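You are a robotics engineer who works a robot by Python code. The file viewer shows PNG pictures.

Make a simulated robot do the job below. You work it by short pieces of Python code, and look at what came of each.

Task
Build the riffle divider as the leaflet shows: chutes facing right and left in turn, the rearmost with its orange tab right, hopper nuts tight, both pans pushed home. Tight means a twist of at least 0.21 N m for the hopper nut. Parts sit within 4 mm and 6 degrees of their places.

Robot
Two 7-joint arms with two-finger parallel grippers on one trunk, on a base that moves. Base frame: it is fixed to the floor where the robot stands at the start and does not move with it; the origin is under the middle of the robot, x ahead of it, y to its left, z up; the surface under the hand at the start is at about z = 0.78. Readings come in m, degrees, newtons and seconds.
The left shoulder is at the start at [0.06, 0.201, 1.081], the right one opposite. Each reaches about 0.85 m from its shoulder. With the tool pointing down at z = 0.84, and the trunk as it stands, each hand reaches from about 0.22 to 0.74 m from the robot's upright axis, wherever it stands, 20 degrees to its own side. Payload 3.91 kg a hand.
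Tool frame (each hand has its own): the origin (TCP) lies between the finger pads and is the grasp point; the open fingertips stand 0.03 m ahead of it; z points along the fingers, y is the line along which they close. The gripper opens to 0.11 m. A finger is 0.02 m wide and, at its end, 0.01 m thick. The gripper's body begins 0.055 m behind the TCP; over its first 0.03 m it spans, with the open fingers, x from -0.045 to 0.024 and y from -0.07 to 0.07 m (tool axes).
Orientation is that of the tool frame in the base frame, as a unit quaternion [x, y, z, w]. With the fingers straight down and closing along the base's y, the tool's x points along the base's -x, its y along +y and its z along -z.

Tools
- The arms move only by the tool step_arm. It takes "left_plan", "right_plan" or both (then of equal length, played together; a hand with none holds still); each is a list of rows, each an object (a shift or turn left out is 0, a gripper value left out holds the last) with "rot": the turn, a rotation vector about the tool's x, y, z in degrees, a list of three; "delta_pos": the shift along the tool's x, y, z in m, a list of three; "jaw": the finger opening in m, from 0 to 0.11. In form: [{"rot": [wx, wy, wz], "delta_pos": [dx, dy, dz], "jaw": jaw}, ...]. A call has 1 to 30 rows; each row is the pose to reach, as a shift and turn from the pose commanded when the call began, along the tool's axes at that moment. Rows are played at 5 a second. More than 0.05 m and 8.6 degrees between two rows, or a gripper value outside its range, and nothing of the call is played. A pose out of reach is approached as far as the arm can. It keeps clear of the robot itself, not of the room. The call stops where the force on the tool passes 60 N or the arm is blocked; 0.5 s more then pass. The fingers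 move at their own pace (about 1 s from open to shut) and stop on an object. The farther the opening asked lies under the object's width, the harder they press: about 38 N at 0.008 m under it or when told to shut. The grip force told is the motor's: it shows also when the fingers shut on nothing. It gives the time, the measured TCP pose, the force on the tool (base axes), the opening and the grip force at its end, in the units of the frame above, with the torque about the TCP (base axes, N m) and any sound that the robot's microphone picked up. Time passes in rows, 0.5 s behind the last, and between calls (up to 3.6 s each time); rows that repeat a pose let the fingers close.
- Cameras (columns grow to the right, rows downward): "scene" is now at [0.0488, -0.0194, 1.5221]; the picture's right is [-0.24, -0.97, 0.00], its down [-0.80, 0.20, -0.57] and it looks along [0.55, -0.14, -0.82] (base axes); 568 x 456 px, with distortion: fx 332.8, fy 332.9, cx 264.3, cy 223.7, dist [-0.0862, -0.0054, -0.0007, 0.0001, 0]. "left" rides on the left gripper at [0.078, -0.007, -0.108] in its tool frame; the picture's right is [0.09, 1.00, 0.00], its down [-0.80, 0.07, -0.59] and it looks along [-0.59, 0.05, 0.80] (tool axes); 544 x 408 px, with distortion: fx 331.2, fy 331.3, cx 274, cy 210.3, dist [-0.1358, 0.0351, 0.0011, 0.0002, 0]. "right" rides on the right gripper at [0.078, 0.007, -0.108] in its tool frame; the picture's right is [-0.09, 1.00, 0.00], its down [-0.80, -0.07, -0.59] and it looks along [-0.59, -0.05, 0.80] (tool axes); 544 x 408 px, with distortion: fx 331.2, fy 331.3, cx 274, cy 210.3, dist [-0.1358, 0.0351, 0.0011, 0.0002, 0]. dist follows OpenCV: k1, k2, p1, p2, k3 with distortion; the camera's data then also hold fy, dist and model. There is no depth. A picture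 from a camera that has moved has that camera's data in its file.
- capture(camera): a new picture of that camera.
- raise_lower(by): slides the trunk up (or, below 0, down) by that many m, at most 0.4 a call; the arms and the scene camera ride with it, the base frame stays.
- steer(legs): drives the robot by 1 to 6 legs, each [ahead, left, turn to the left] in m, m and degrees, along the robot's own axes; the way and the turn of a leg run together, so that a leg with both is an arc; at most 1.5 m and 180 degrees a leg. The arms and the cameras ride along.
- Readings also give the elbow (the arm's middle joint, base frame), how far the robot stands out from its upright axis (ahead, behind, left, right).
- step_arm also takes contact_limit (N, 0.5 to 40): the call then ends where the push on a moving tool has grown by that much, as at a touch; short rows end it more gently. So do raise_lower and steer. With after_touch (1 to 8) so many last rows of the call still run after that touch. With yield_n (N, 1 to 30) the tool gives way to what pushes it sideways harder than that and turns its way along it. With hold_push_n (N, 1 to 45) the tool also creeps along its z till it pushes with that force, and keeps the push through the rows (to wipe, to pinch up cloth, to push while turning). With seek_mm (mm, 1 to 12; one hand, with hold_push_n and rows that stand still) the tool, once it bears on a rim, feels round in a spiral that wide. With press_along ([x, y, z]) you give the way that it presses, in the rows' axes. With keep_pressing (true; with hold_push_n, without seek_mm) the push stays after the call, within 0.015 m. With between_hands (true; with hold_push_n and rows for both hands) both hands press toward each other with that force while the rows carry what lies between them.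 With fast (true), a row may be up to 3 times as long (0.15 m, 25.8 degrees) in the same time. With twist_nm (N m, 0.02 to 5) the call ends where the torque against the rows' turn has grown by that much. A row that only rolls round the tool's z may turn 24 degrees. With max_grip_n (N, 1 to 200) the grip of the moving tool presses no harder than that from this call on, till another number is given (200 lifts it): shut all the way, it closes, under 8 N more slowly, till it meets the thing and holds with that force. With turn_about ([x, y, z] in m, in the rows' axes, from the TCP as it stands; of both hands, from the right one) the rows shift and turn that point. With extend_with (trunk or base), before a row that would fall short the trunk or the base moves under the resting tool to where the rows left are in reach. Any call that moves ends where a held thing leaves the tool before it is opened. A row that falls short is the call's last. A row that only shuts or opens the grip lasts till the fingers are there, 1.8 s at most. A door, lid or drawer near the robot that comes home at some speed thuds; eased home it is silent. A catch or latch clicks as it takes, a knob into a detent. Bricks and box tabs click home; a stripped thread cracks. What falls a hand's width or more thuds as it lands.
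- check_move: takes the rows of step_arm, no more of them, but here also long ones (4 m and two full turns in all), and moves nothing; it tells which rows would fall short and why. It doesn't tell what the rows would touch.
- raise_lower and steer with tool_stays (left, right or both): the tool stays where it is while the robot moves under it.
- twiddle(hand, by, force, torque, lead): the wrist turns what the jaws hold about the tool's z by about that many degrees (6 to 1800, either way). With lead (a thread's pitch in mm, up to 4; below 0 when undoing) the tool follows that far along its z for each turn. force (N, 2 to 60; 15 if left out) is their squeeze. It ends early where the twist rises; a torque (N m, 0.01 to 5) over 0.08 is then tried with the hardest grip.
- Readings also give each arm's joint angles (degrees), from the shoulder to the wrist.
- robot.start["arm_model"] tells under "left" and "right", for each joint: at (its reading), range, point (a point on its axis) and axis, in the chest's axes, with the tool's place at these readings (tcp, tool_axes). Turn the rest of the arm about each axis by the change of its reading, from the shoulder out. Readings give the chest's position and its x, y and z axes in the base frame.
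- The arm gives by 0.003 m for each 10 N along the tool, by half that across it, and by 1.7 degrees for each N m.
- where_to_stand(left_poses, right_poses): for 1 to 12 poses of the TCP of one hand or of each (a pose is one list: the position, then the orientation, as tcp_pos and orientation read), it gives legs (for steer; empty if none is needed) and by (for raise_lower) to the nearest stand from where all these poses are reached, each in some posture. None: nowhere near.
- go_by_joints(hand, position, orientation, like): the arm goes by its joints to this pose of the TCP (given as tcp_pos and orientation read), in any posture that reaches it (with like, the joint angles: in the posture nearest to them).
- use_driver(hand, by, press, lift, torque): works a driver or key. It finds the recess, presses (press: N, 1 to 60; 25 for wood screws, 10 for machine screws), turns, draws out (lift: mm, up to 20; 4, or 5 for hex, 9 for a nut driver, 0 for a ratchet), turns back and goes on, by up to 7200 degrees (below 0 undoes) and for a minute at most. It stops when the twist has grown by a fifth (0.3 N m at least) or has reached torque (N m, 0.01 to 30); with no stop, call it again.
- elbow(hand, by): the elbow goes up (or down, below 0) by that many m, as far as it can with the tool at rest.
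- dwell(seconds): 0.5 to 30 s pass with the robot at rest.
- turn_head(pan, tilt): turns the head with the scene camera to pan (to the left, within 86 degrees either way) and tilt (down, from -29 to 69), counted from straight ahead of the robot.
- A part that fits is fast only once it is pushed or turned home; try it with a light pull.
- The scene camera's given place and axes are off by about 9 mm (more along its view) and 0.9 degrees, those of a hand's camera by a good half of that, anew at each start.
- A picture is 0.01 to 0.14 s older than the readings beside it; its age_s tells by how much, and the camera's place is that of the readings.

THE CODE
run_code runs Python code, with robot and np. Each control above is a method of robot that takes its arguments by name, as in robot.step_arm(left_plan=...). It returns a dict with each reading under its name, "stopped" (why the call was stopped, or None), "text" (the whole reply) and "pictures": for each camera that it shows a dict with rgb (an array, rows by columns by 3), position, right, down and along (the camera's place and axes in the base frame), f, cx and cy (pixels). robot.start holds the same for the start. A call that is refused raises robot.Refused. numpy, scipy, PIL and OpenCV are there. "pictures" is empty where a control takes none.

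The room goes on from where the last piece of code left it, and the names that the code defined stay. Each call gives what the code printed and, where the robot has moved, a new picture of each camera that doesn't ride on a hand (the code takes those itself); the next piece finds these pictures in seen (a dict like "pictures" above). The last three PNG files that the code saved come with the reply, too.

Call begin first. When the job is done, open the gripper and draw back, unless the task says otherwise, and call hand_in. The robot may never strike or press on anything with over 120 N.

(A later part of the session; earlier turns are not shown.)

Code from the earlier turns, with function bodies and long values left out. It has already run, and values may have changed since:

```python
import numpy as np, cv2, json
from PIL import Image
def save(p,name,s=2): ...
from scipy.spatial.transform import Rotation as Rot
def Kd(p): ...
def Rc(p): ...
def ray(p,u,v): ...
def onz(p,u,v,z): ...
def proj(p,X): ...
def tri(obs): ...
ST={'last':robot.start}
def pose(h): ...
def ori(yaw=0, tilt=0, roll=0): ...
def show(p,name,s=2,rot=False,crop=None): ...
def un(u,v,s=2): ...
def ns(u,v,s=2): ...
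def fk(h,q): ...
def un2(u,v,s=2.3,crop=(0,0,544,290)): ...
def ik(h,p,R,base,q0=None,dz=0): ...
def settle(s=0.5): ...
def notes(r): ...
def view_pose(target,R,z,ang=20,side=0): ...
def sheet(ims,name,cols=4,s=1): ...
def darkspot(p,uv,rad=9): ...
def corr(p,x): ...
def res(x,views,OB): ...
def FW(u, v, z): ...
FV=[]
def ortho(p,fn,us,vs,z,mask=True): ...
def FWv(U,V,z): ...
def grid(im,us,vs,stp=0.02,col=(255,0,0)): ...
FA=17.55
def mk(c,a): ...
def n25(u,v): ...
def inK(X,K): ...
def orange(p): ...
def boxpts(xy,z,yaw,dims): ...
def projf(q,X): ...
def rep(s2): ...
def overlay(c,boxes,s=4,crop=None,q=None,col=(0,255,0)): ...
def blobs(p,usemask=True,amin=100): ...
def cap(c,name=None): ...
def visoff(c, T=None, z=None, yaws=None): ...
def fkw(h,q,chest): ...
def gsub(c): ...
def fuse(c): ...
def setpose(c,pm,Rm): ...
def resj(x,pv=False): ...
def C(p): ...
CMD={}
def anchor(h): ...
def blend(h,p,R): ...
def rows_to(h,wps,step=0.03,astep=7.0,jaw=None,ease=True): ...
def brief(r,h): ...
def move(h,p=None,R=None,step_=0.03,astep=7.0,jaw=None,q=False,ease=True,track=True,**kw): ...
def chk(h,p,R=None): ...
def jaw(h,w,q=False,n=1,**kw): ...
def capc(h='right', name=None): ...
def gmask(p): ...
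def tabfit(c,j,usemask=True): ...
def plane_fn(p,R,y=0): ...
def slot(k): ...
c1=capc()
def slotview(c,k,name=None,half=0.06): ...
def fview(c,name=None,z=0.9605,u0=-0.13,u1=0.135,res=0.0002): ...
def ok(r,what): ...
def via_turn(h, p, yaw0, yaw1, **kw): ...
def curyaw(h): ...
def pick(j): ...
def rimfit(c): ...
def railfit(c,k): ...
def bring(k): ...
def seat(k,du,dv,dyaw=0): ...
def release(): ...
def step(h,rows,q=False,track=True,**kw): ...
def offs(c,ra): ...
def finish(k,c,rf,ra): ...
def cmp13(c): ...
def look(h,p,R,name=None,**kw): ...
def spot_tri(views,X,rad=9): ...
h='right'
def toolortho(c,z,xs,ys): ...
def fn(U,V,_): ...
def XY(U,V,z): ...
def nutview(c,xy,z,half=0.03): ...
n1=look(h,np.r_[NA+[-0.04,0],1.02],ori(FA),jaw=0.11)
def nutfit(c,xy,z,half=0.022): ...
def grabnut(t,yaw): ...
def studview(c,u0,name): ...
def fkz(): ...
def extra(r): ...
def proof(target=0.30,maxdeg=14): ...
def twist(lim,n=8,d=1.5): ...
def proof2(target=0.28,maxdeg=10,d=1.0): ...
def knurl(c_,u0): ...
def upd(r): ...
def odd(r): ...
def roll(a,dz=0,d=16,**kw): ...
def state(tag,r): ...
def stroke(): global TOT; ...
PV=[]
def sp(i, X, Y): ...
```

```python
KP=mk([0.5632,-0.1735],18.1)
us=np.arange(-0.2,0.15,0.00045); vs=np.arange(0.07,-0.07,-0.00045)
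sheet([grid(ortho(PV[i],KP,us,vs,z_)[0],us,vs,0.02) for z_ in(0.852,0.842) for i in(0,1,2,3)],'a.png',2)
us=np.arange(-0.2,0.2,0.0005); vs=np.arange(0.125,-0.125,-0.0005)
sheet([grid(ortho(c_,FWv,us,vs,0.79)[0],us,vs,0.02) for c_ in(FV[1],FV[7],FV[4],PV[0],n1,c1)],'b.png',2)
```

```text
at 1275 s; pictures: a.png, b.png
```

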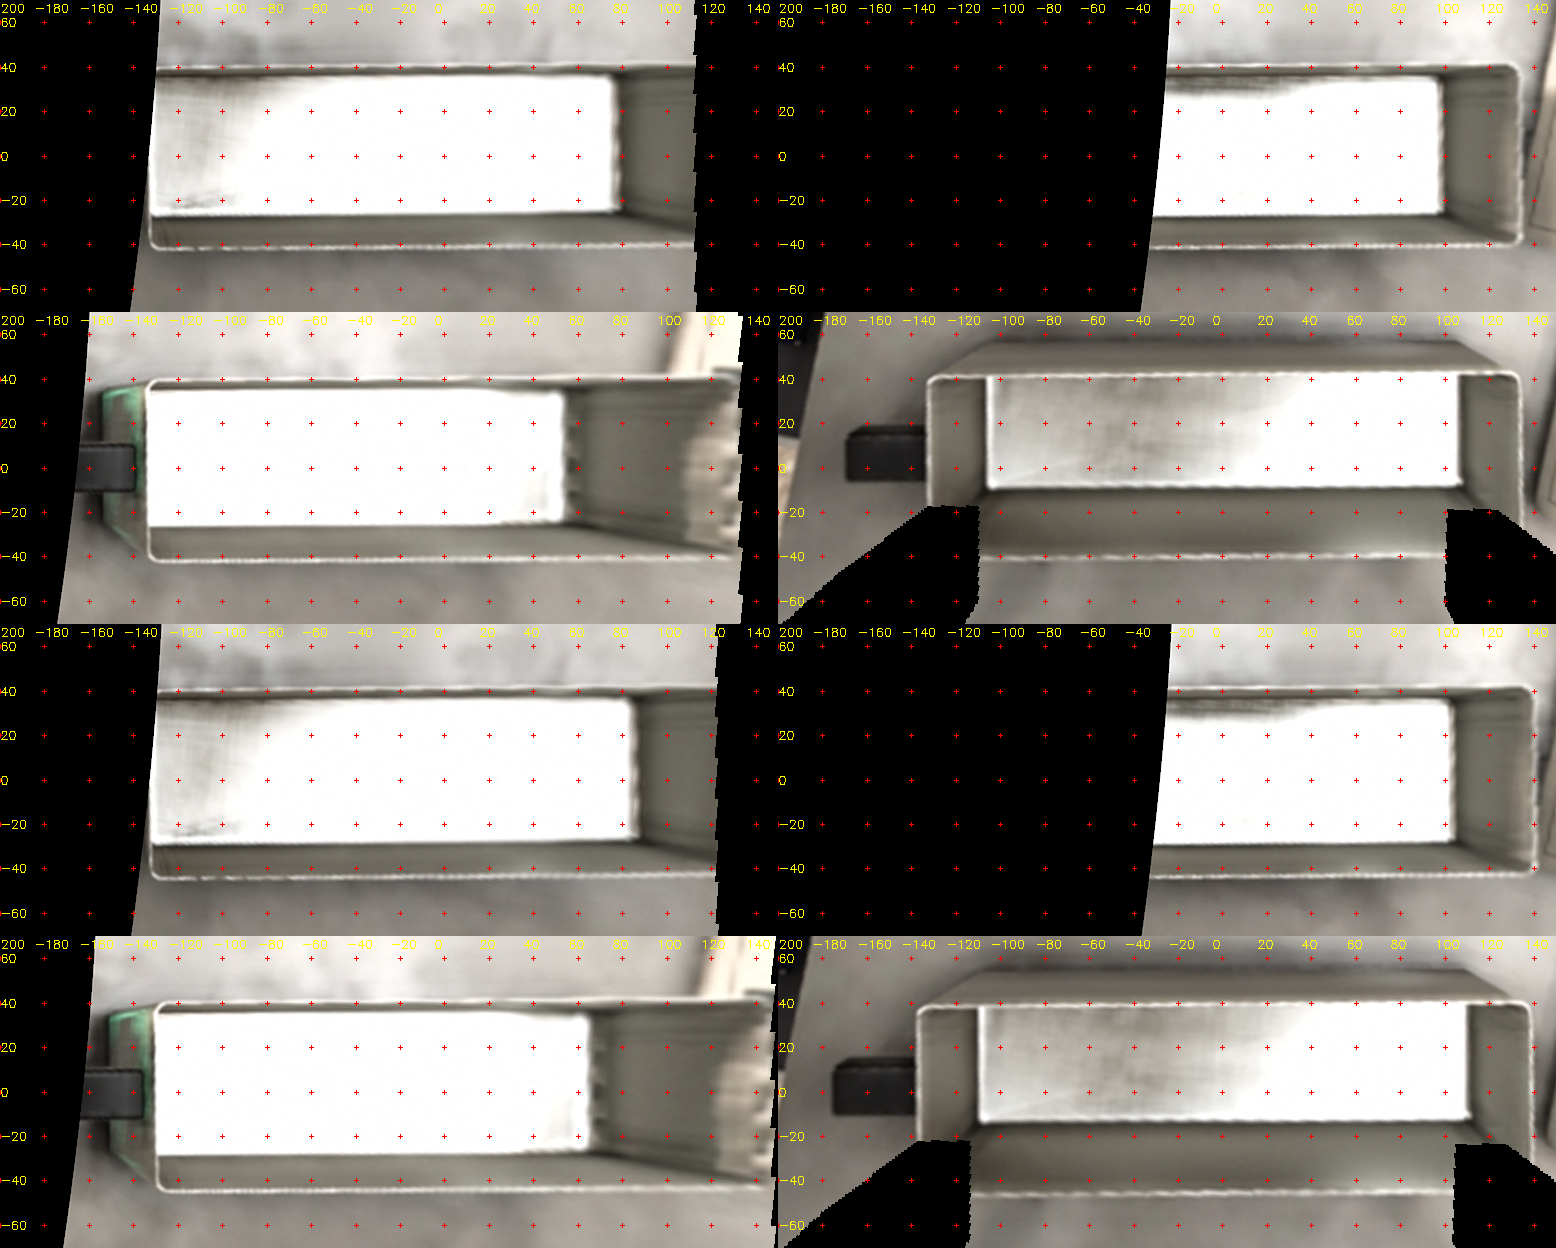

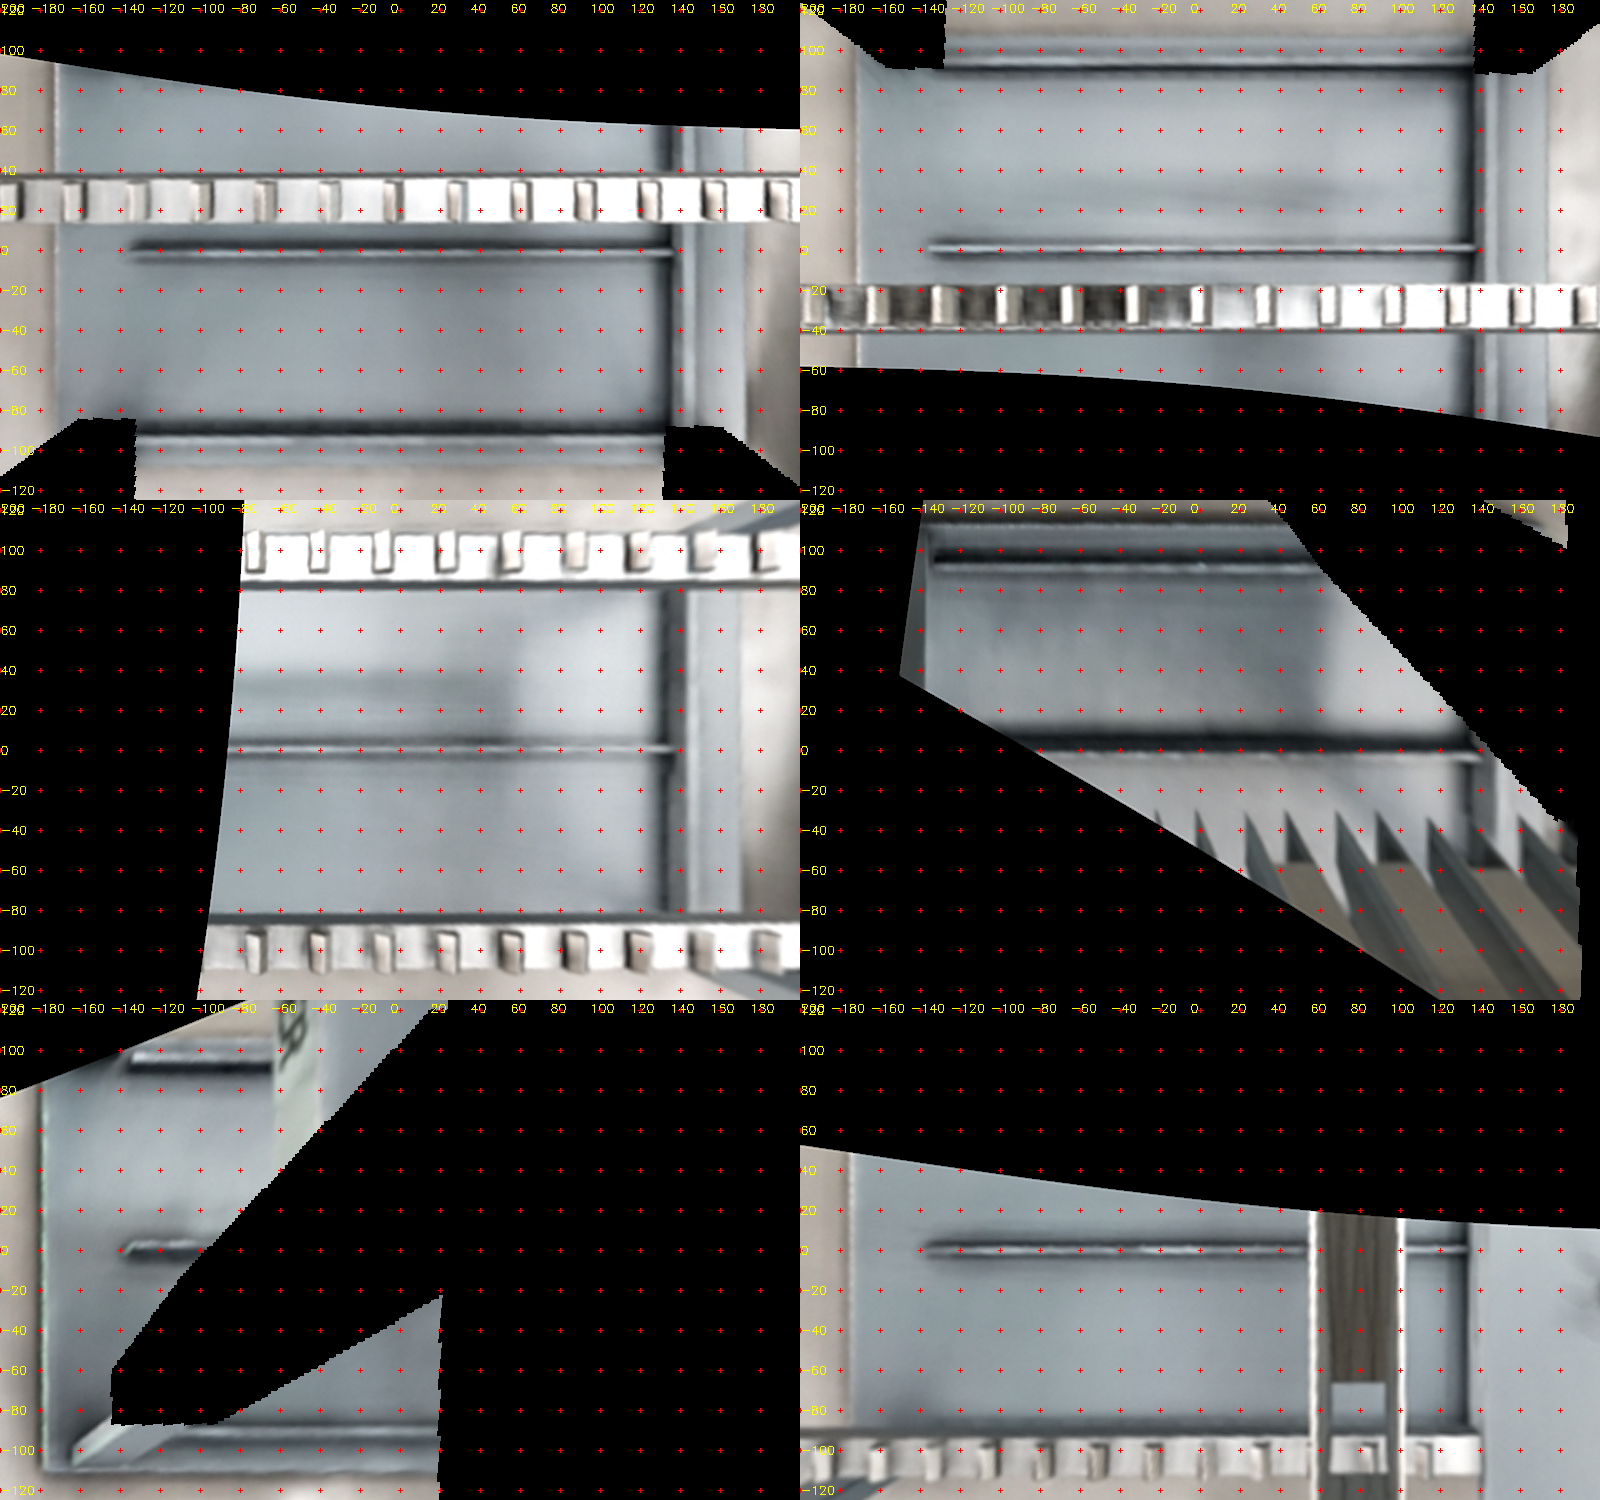

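```python
ok(move(h,[0.62,-0.20,1.10],ori(FA),q=True),'back')
ok(move(h,[0.54,-0.18,1.05],ori(FA),q=True),'back')
LK=[]
for pan,tl in [(-45,40),(-85,40),(85,40)]:
    upd(robot.turn_head(pan=pan,tilt=tl)); LK.append(cap('scene'))
upd(robot.turn_head(pan=-5,tilt=55))
anchor('left'); 
print(chk('left',[0.16,0.20,1.15],ori(100,0)))
r=move('left',[0.16,0.20,1.15],ori(100,0))
print(chk('left',[0.05,0.20,1.15],ori(185,25)))
r=move('left',[0.05,0.20,1.15],ori(185,25)); LB=cap('left')
sheet([c['rgb'] for c in LK]+[LB['rgb'][::-1,::-1]],'sh.png',2,1.4)
```

```text
every row is in reach
l t 1291.5 stop None p [0.1588 0.2    1.1488] dev [-0.6  0.  -0.6] F [-0.5, -0.7, 0.1] T [-0.03, 0.01, 0.02] w 0.1098 g 0.0 q7 18.6 
every row is in reach
l t 1294.9 stop None p [0.0491 0.2001 1.1486] dev [-0.6  0.1 -0.9] F [-0.1, 1.0, 0.0] T [0.02, 0.0, 0.01] w 0.1098 g 0.1 q7 101.9
at 1295 s; pictures: scene, sh.png
```

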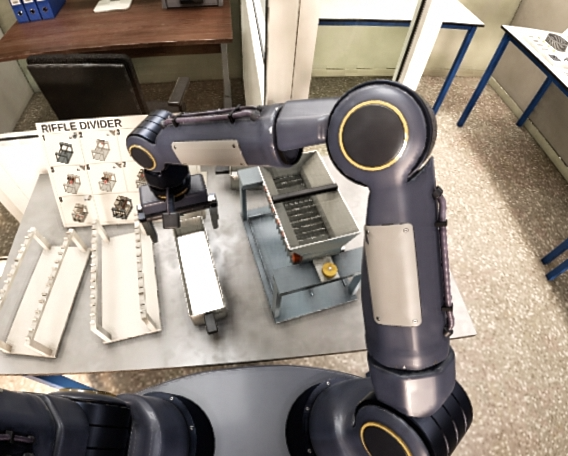

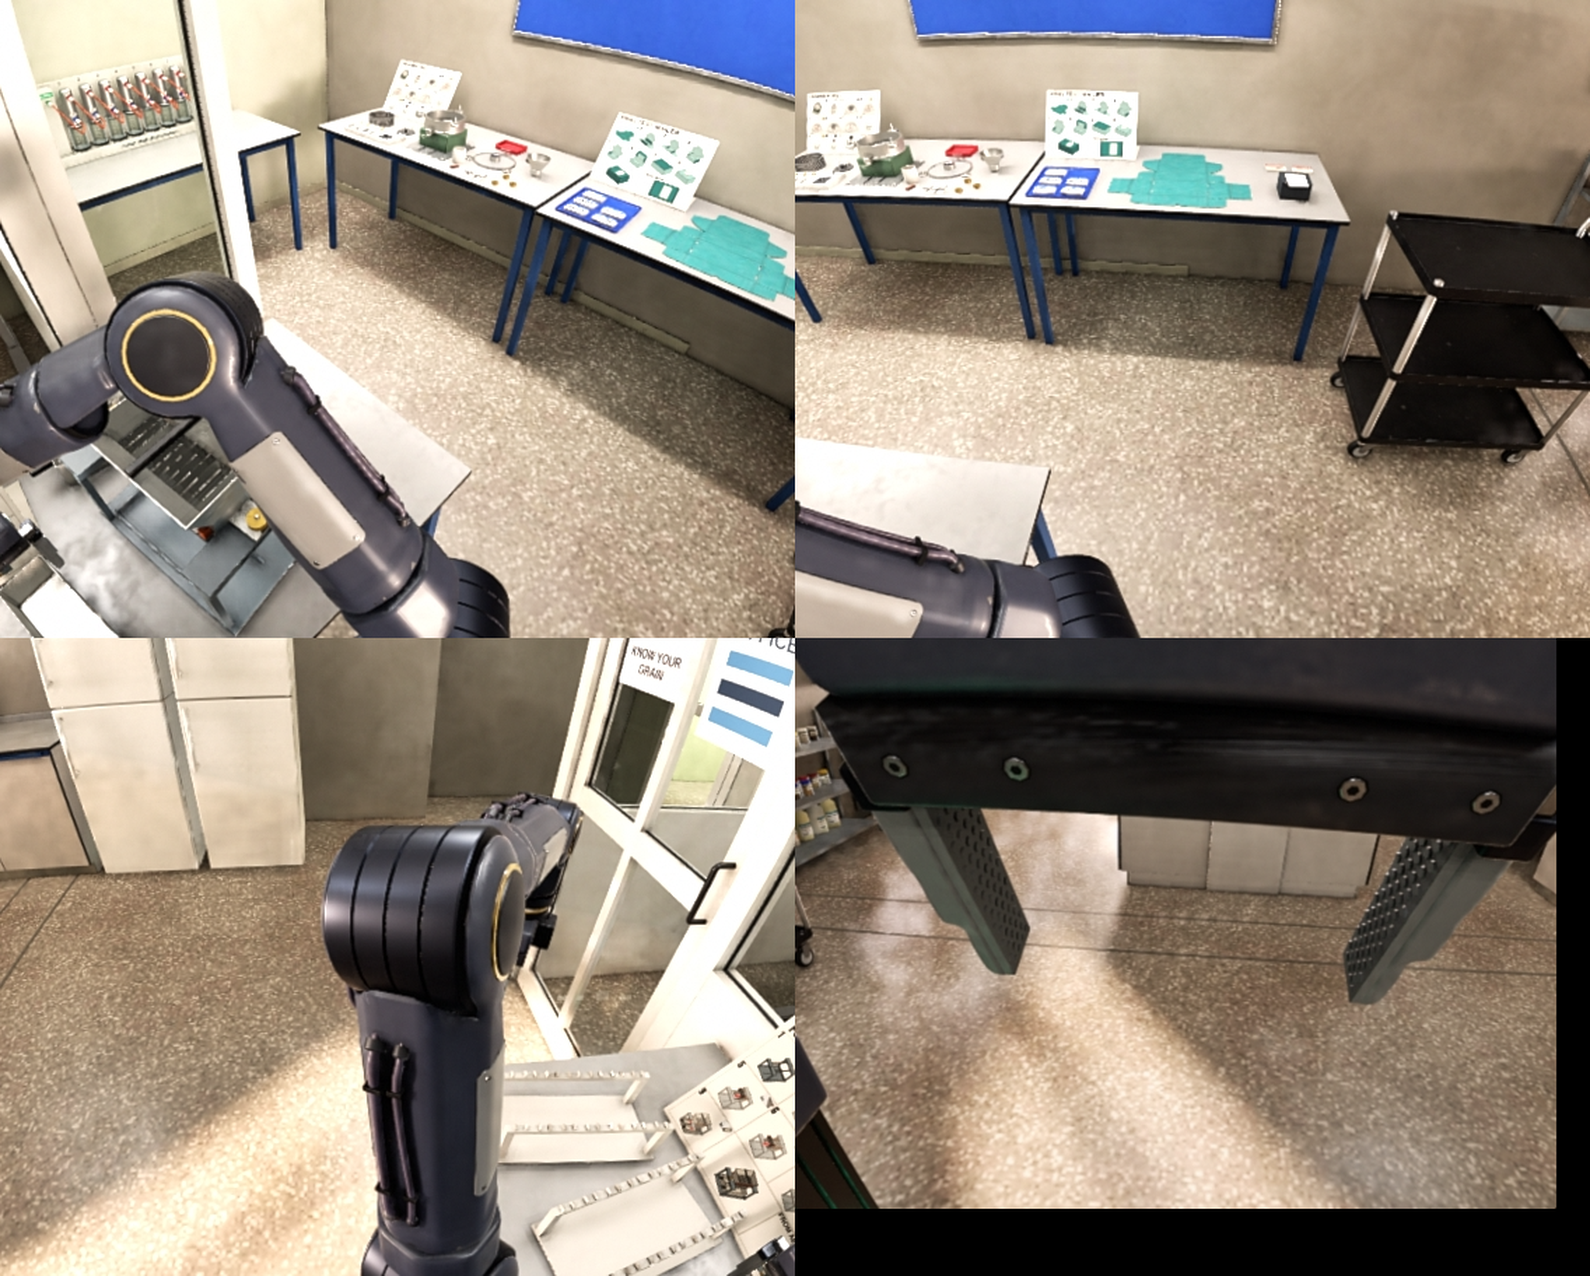

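```python
def lk(i,X,Y,z): return onz(LK[i],X/1.4-(i%2)*568,Y/1.4-(i//2)*456,z).round(2)
print('cart wheels',lk(1,1358,455,0),lk(1,1513,458,0),lk(1,1337,383,0),'tables',lk(1,1048,343,0),lk(1,1298,358,0),lk(0,333,247,0),lk(0,299,249,0),'table corner',lk(0,268,321,0.782),lk(0,471,470,0.782))
print('cabinet',onz(LB,543-(1130/1.4-568),407-(885/1.4-456),0))
print('post',tri([(LK[0],248/1.4,250/1.4),(seen['scene'],409,118)]),onz(LK[0],262/1.4,322/1.4,0.782))
r=move('left',[0.16,0.15,1.18],ori(95,0),q=True)
r=move('left',[0.33,0.02,1.20],ori(5,0)); print(r['left_joint angles'],r['stands out'])
PA=18.3; KP=mk([0.5632,-0.1735],PA)
ok(move(h,np.array(KP(-0.025,0,0.93)),ori(PA),step_=0.02,jaw=0.108),'pre'); settle(0.6); c=capc()
us=np.arange(-0.12,0.14,0.00025); vs=np.arange(0.08,-0.08,-0.00025)
Image.fromarray(grid(ortho(c,KP,us,vs,0.852,False)[0],us,vs,0.02)).save('a.png')
```

```text
cart wheels [-0.46 -1.57  0.  ] [-1.11 -1.65  0.  ] [-0.41 -1.95  0.  ] tables [ 0.99 -1.96  0.  ] [-0.23 -2.08  0.  ] [ 2.28 -1.83  0.  ] [ 2.4  -1.65  0.  ] table corner [ 1.05 -0.77  0.78] [ 0.41 -0.85  0.78]
cabinet [-2.3185 -0.4195  0.    ]
post (array([ 0.4964, -0.5129,  1.3511]), [26.9, 26.9]) [ 1.0594 -0.7603  0.782 ]
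l t 1302.0 stop None p [0.3297 0.0197 1.2006] dev [-0.2 -0.2  0.5] F [0.0, -0.2, -0.7] T [0.02, 0.0, -0.01] w 0.1098 g 0.1 q7 -14.2 
[25.7, -23.6, 11.8, 114.2, -15.0, 83.7, -14.2] [0.481, 0.287, 0.398, 0.295]
r t 1304.2 stop None p [ 0.5386 -0.1795  0.9306] dev [-0.8  1.6  0.5] F [0.0, -0.1, 0.7] T [-0.03, 0.01, 0.02] w 0.11 g 0.0 q7 52.5
at 1305 s; pictures: scene, a.png
```

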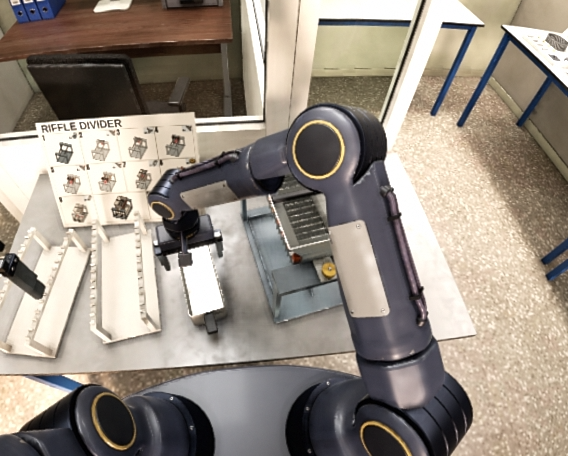

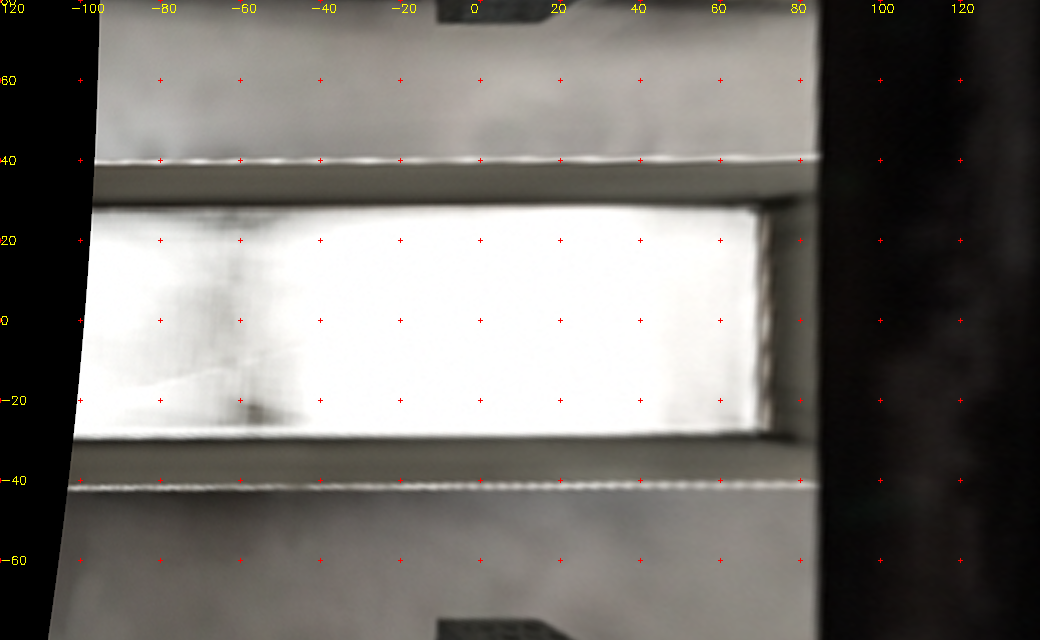

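```python
PA=18.6
ok(move(h,np.array(KP(-0.025,-0.0008,0.83)),ori(PA),step_=0.006,contact_limit=4,track=False),'down')
r=jaw(h,0.0,max_grip_n=38); settle(0.5); pg0=capc()
ok(move(h,CMD[h][0]+[0,0,0.02],None,step_=0.004,track=False),'lift')
ok(move(h,np.r_[CMD[h][0][:2],0.975],None,step_=0.015),'lift')
r=settle(1.0); print(r['right_mean force'],r['right_torque']); pg1=capc()
sheet([c_['rgb'][:280] for c_ in(pg0,pg1)],'a.png',2,1.4)
```

```text
r t 1309.5 stop None p [ 0.5401 -0.1806  0.8291] dev [ 0.4  1.5 -0.9] F [0.5, 0.3, 0.3] T [0.0, 0.02, 0.01] w 0.11 g 0.0 q7 54.6 
r t 1310.9 stop None p [ 0.5401 -0.1811  0.8301] dev [0.4 1.  0.1] F [0.1, -0.7, -0.4] T [0.18, -0.31, -0.07] w 0.0839 g 38.4 q7 54.7 
r t 1313.1 stop None p [ 0.5402 -0.1813  0.8493] dev [ 0.5  0.8 -0.7] F [-0.3, 1.0, -1.9] T [-0.03, 0.03, 0.01] w 0.0839 g 38.3 q7 54.0 
r t 1315.6 stop None p [ 0.5385 -0.1816  0.9761] dev [-1.1  0.4  1. ] F [-0.3, -0.2, -3.0] T [0.01, 0.03, 0.0] w 0.0839 g 38.5 q7 50.6 
[-0.01, -0.03, -2.04] [0.0, 0.03, -0.02]
at 1317 s; pictures: scene, a.png
```

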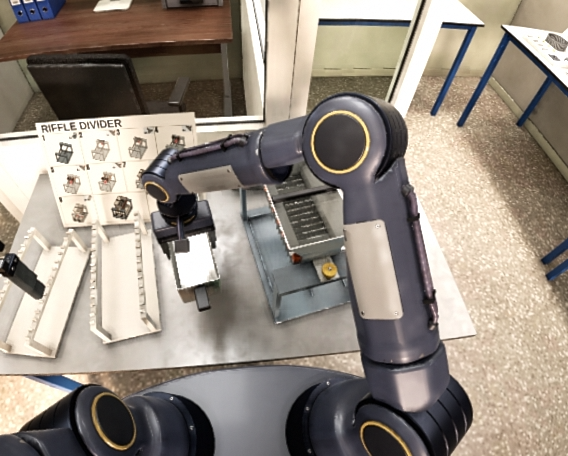

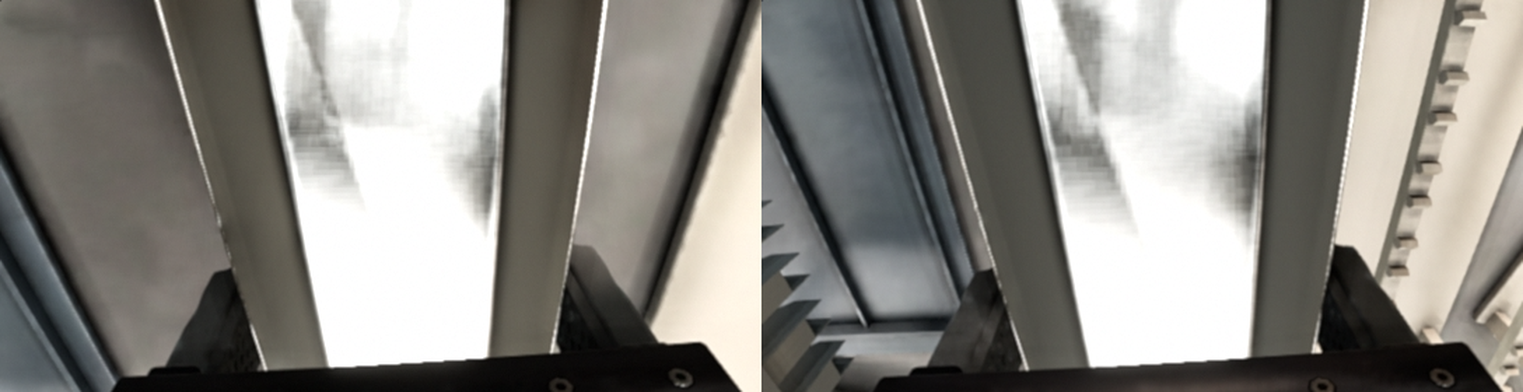

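```python
def drive(legs):
    old=ST['last']['robot x, y, heading']
    r=upd(robot.steer(legs=legs)); print('drive',r['stopped'],r['robot x, y, heading'],odd(r),r['stands out'])
    anchor('left'); anchor('right'); return r
r=drive([[-0.35,0,0]]); BASE=tuple(r['robot x, y, heading'])
LV=0.0458
print(chk(h,FW(-0.40,LV,0.975),ori(FA)))
ok(move(h,FW(-0.40,0.15,0.975),ori(FA),step_=0.02),'a')
ok(move(h,FW(-0.39,LV,0.96),ori(FA),step_=0.02),'b')
ok(move(h,FW(-0.38,LV,0.87),ori(FA),step_=0.012,contact_limit=4),'c')
ok(move(h,FW(-0.355,LV,0.846),ori(FA),step_=0.008,contact_limit=4),'d')
upd(robot.turn_head(pan=-15,tilt=50)); S=cap('scene'); show(S,'a.png',4,False,(170,120,420,380))
c=capc(); show(c,'b.png',2,True,(0,0,544,280))
```

```text
drive None [-0.2234, -0.3619, 5.1] [] [0.479, 0.287, 0.399, 0.295]
every row is in reach
r t 1322.2 stop None p [ 0.2108 -0.4025  0.9753] dev [1.4 0.4 0.1] F [0.5, -0.1, -2.2] T [0.0, 0.05, 0.03] w 0.0839 g 38.1 q7 37.7 
r t 1324.2 stop None p [ 0.2501 -0.5004  0.9593] dev [ 0.7 -0.5 -0.5] F [0.3, -0.3, -2.1] T [-0.01, 0.07, -0.01] w 0.0839 g 38.3 q7 21.7 
r t 1328.6 stop None p [ 0.2604 -0.4953  0.8693] dev [ 1.4  1.  -0.5] F [-0.5, 0.2, -3.2] T [0.01, 0.06, -0.02] w 0.0839 g 38.4 q7 27.0 
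r t 1330.6 stop None p [ 0.2842 -0.4888  0.8443] dev [ 1.4  0.3 -1.4] F [0.0, -0.5, -2.5] T [0.0, 0.04, 0.01] w 0.0839 g 37.7 q7 25.2
at 1332 s; pictures: scene, a.png, b.png
```

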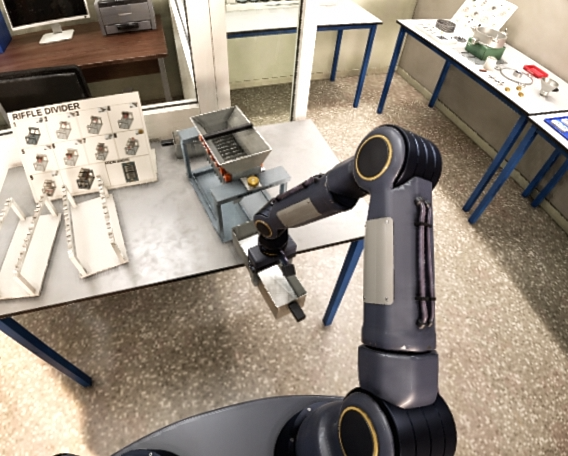

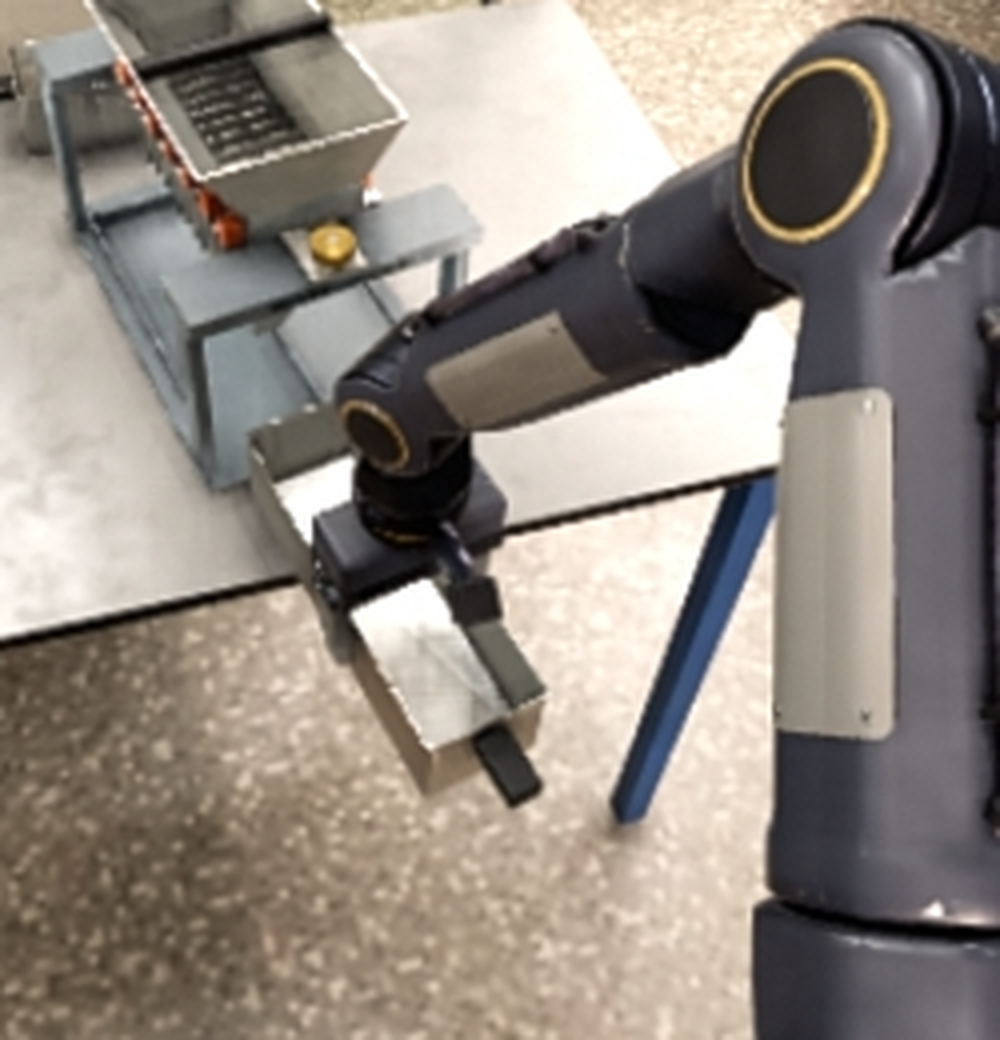

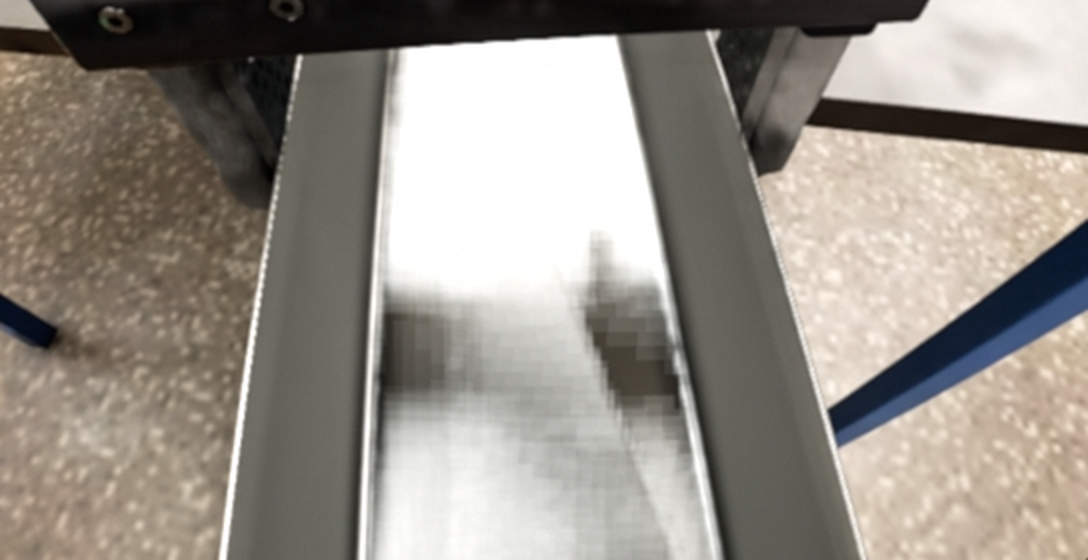

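```python
LV=0.0457
ok(move(h,FW(-0.345,LV,0.8375),ori(FA),step_=0.004,contact_limit=3),'e')
r=move(h,FW(-0.246,LV,0.8375),ori(FA),step_=0.004,contact_limit=3,ease=False)
r=settle(0.5); print(r['right_mean force'],r['right_torque'],inK(pose(h)[0],FWv))
S=cap('scene'); show(S,'a.png',6,False,(180,140,340,320))
```

```text
r t 1333.4 stop None p [ 0.2926 -0.4862  0.8365] dev [ 0.5  0.  -0.8] F [0.0, -0.7, -2.5] T [0.0, 0.06, 0.0] w 0.0839 g 37.9 q7 24.4 
r t 1334.8 stop stopped in row 4 (right hand): the force on the tool changed by as much as was asked; the commanded pose now lies on the row's line, as far along as the tool got p [ 0.3013 -0.4828  0.8366] dev [0. 0. 0.] F [-0.5, -0.5, -2.1] T [-0.04, 0.05, 0.01] w 0.0839 g 37.7 q7 23.5 
[0.04, -0.51, -2.23] [-0.02, 0.01, 0.01] [-0.3352  0.0461  0.8365]
at 1335 s; pictures: scene, a.png
```

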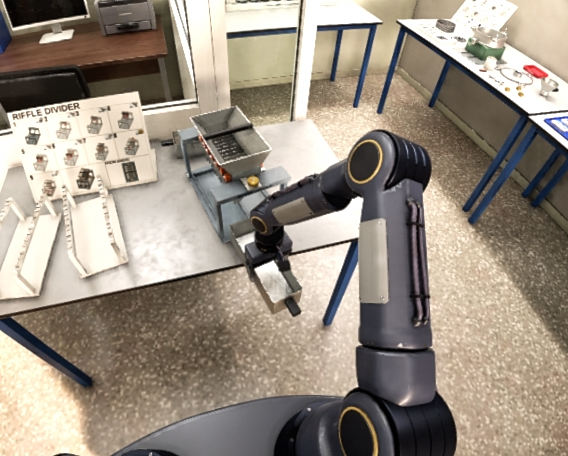

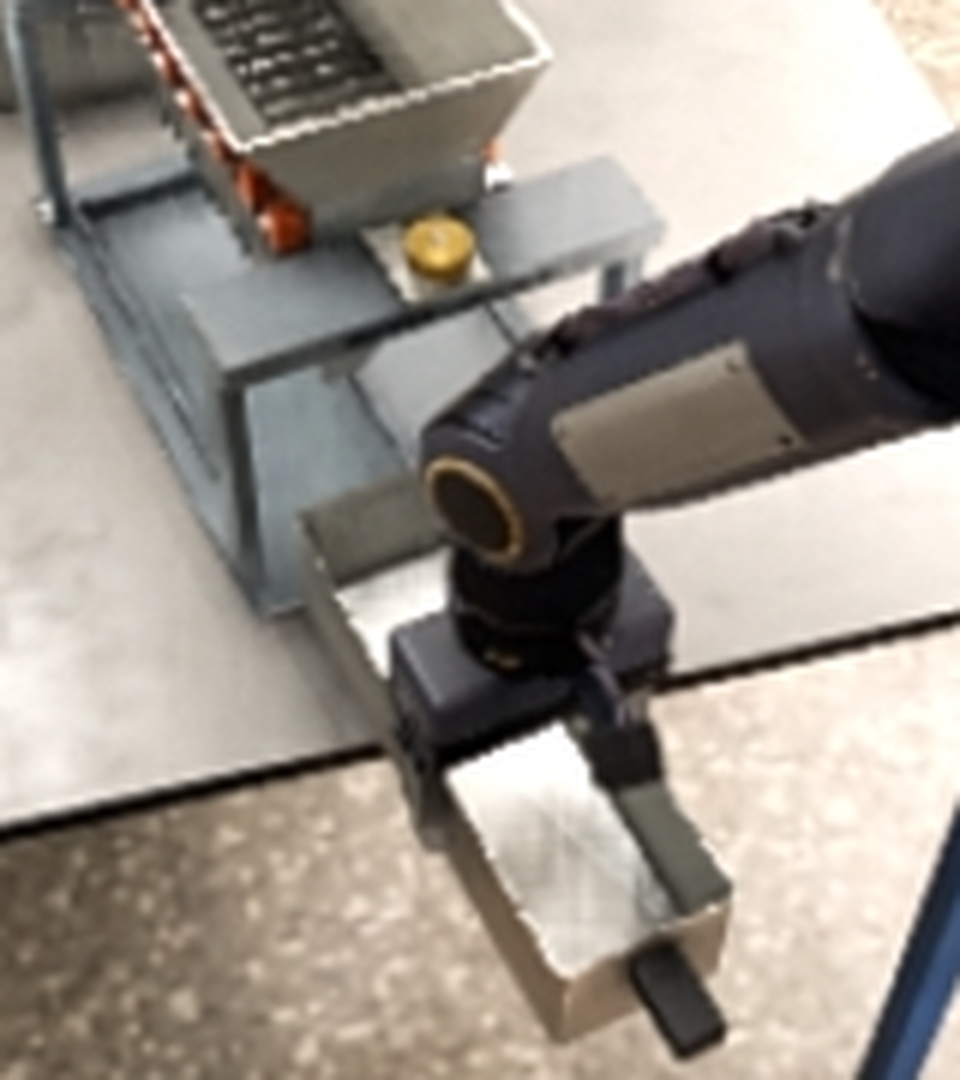

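```python
def pantilt(c):
    p,R=c['est']; xs=np.arange(-0.005,0.072,0.0005); ys=np.arange(-0.05,0.05,0.0001); zr=-0.022
    def fn(U,V,z):
        X=R.apply(np.stack([U.ravel(),V.ravel(),np.full(U.size,zr)],1))+p
        return X[:,0].reshape(U.shape),X[:,1].reshape(U.shape),X[:,2].reshape(U.shape)
    from scipy.ndimage import gaussian_filter1d as gf
    g=ortho(c,fn,xs,ys,0,False)[0].astype(float).mean(2); g=gf(g,2,axis=0)-gf(g,8,axis=0); g=gf(g,4,axis=1)
    L=[];m=(xs>0.018)&(xs<0.068)
    for sg in(1,-1):
        w=(ys*sg>0.037)&(ys*sg<0.046); y=ys[w][g[w].argmax(0)]; L.append(np.polyfit(xs[m],y[m],1))
    W=L[0]-L[1]; M=(L[0]+L[1])/2
    return dict(width0=round(W[1]*1000,2),tilt=round(np.degrees(W[0]/0.082*0.093),2),yaw=round(np.degrees(M[0]),2),y0=round(M[1]*1000,2))
c=capc(); print(pantilt(pg0),pantilt(pg1),pantilt(c))
```

```text
{'width0': np.float64(81.29), 'tilt': np.float64(-0.99), 'yaw': np.float64(0.52), 'y0': np.float64(-0.62)} {'width0': np.float64(80.74), 'tilt': np.float64(-0.39), 'yaw': np.float64(0.18), 'y0': np.float64(-0.32)} {'width0': np.float64(80.71), 'tilt': np.float64(-0.23), 'yaw': np.float64(0.17), 'y0': np.float64(-0.32)}
at 1335 s; pictures: none, as the robot has not moved
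```

```python
ok(move(h,FW(-0.342,LV,0.8395),ori(FA,0.8),step_=0.004,contact_limit=3),'e')
r=move(h,FW(-0.246,LV,0.8395),ori(FA,0.8),step_=0.004,contact_limit=3,ease=False)
r=settle(0.5); print(r['right_mean force'],r['right_torque'],inK(pose(h)[0],FWv))
S=cap('scene'); show(S,'a.png',6,False,(180,140,340,320))
```

```text
r t 1336.8 stop None p [ 0.2939 -0.4849  0.842 ] dev [-0.5  0.2  1.2] F [-0.4, 0.0, -3.0] T [-0.01, 0.04, -0.02] w 0.0839 g 38.3 q7 25.2 
r t 1340.2 stop stopped in row 14 (right hand): the force on the tool changed by as much as was asked; the commanded pose now lies on the row's line, as far along as the tool got p [ 0.3376 -0.4713  0.839 ] dev [0. 0. 0.] F [-0.7, -0.3, -3.6] T [0.01, 0.03, 0.01] w 0.0839 g 37.6 q7 20.3 
[-0.24, -0.11, -2.7] [0.01, 0.0, 0.0] [-0.297   0.0461  0.839 ]
at 1341 s; pictures: scene, a.png
```

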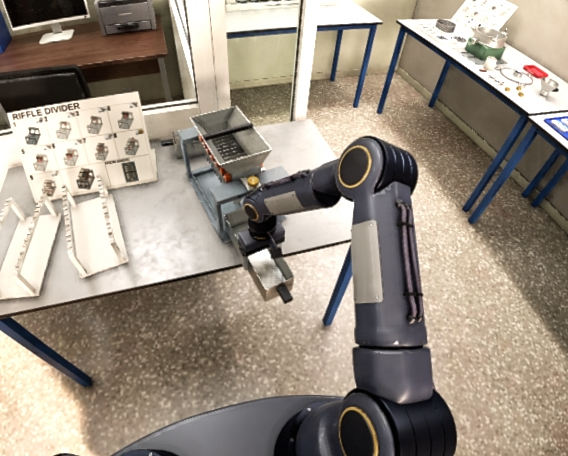

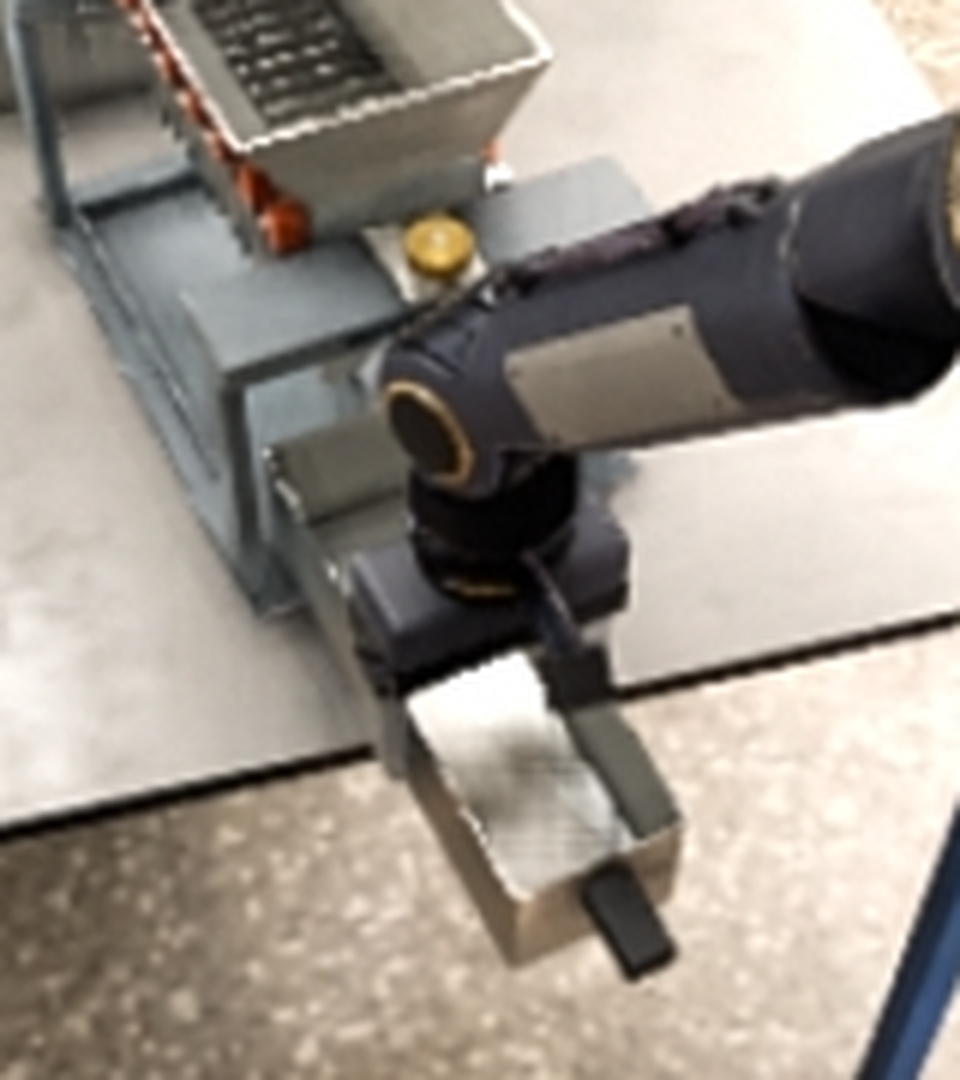

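```python
def meanFT(n=3):
    F=[];T_=[]
    for _ in range(n):
        r=settle(0.5); F.append(r['right_mean force']); T_.append(r['right_torque'])
    Rf=Rot.from_euler('z',-FA,degrees=True); return Rf.apply(np.mean(F,0)).round(2),Rf.apply(np.mean(T_,0)).round(3)
print(meanFT())
p0=CMD[h][0].copy(); eu=FW(1,0,0)-FW(0,0,0); ev=FW(0,1,0)-FW(0,0,0)
r=move(h,p0+eu*0.002,None,track=False); print(r['right_torque'],meanFT(2))
r=move(h,p0-eu*0.003,None,track=False)
```

```text
(array([-0.08,  0.06, -2.57]), array([0.006, 0.051, 0.017]))
r t 1342.8 stop None p [ 0.3379 -0.4714  0.8391] dev [-1.6 -0.7  0.1] F [-4.8, -1.1, -1.2] T [-0.01, 0.08, -0.04] w 0.0839 g 38.2 q7 20.3 
[-0.01, 0.08, -0.04] (array([-4.12,  0.58, -1.19]), array([-0.007,  0.044, -0.07 ]))
r t 1344.5 stop None p [ 0.336  -0.4726  0.8387] dev [ 1.3 -0.4 -0.3] F [0.2, -0.5, -2.4] T [-0.03, 0.03, 0.0] w 0.0839 g 38.5 q7 20.6
at 1344 s; pictures: scene
```

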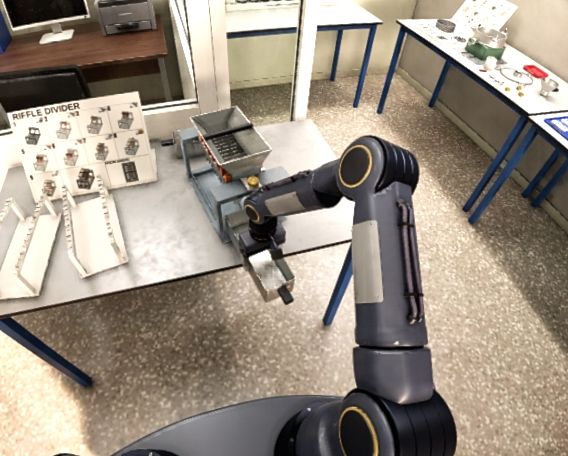

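```python
LV1=0.0477
ok(move(h,FW(-0.301,LV1,0.839),ori(FA,0.8),track=False),'shift')
r=move(h,FW(-0.246,LV1,0.839),ori(FA,0.8),step_=0.004,contact_limit=3,ease=False)
print(meanFT(2),inK(pose(h)[0],FWv))
S=cap('scene'); show(S,'a.png',6,False,(180,140,340,320))
```

```text
r t 1344.9 stop None p [ 0.3342 -0.4705  0.8392] dev [0.9 0.5 0.2] F [0.2, 0.1, -3.2] T [-0.03, 0.01, -0.01] w 0.0839 g 38.5 q7 21.0 
r t 1348.1 stop None p [ 0.3864 -0.4554  0.8378] dev [ 0.3 -0.5 -0.6] F [-0.6, 0.1, -1.9] T [-0.01, 0.04, -0.01] w 0.0839 g 38.1 q7 15.3 
(array([-0.1 , -0.08, -2.42]), array([ 0.011,  0.033, -0.005])) [-0.246   0.0466  0.8378]
at 1349 s; pictures: scene, a.png
```

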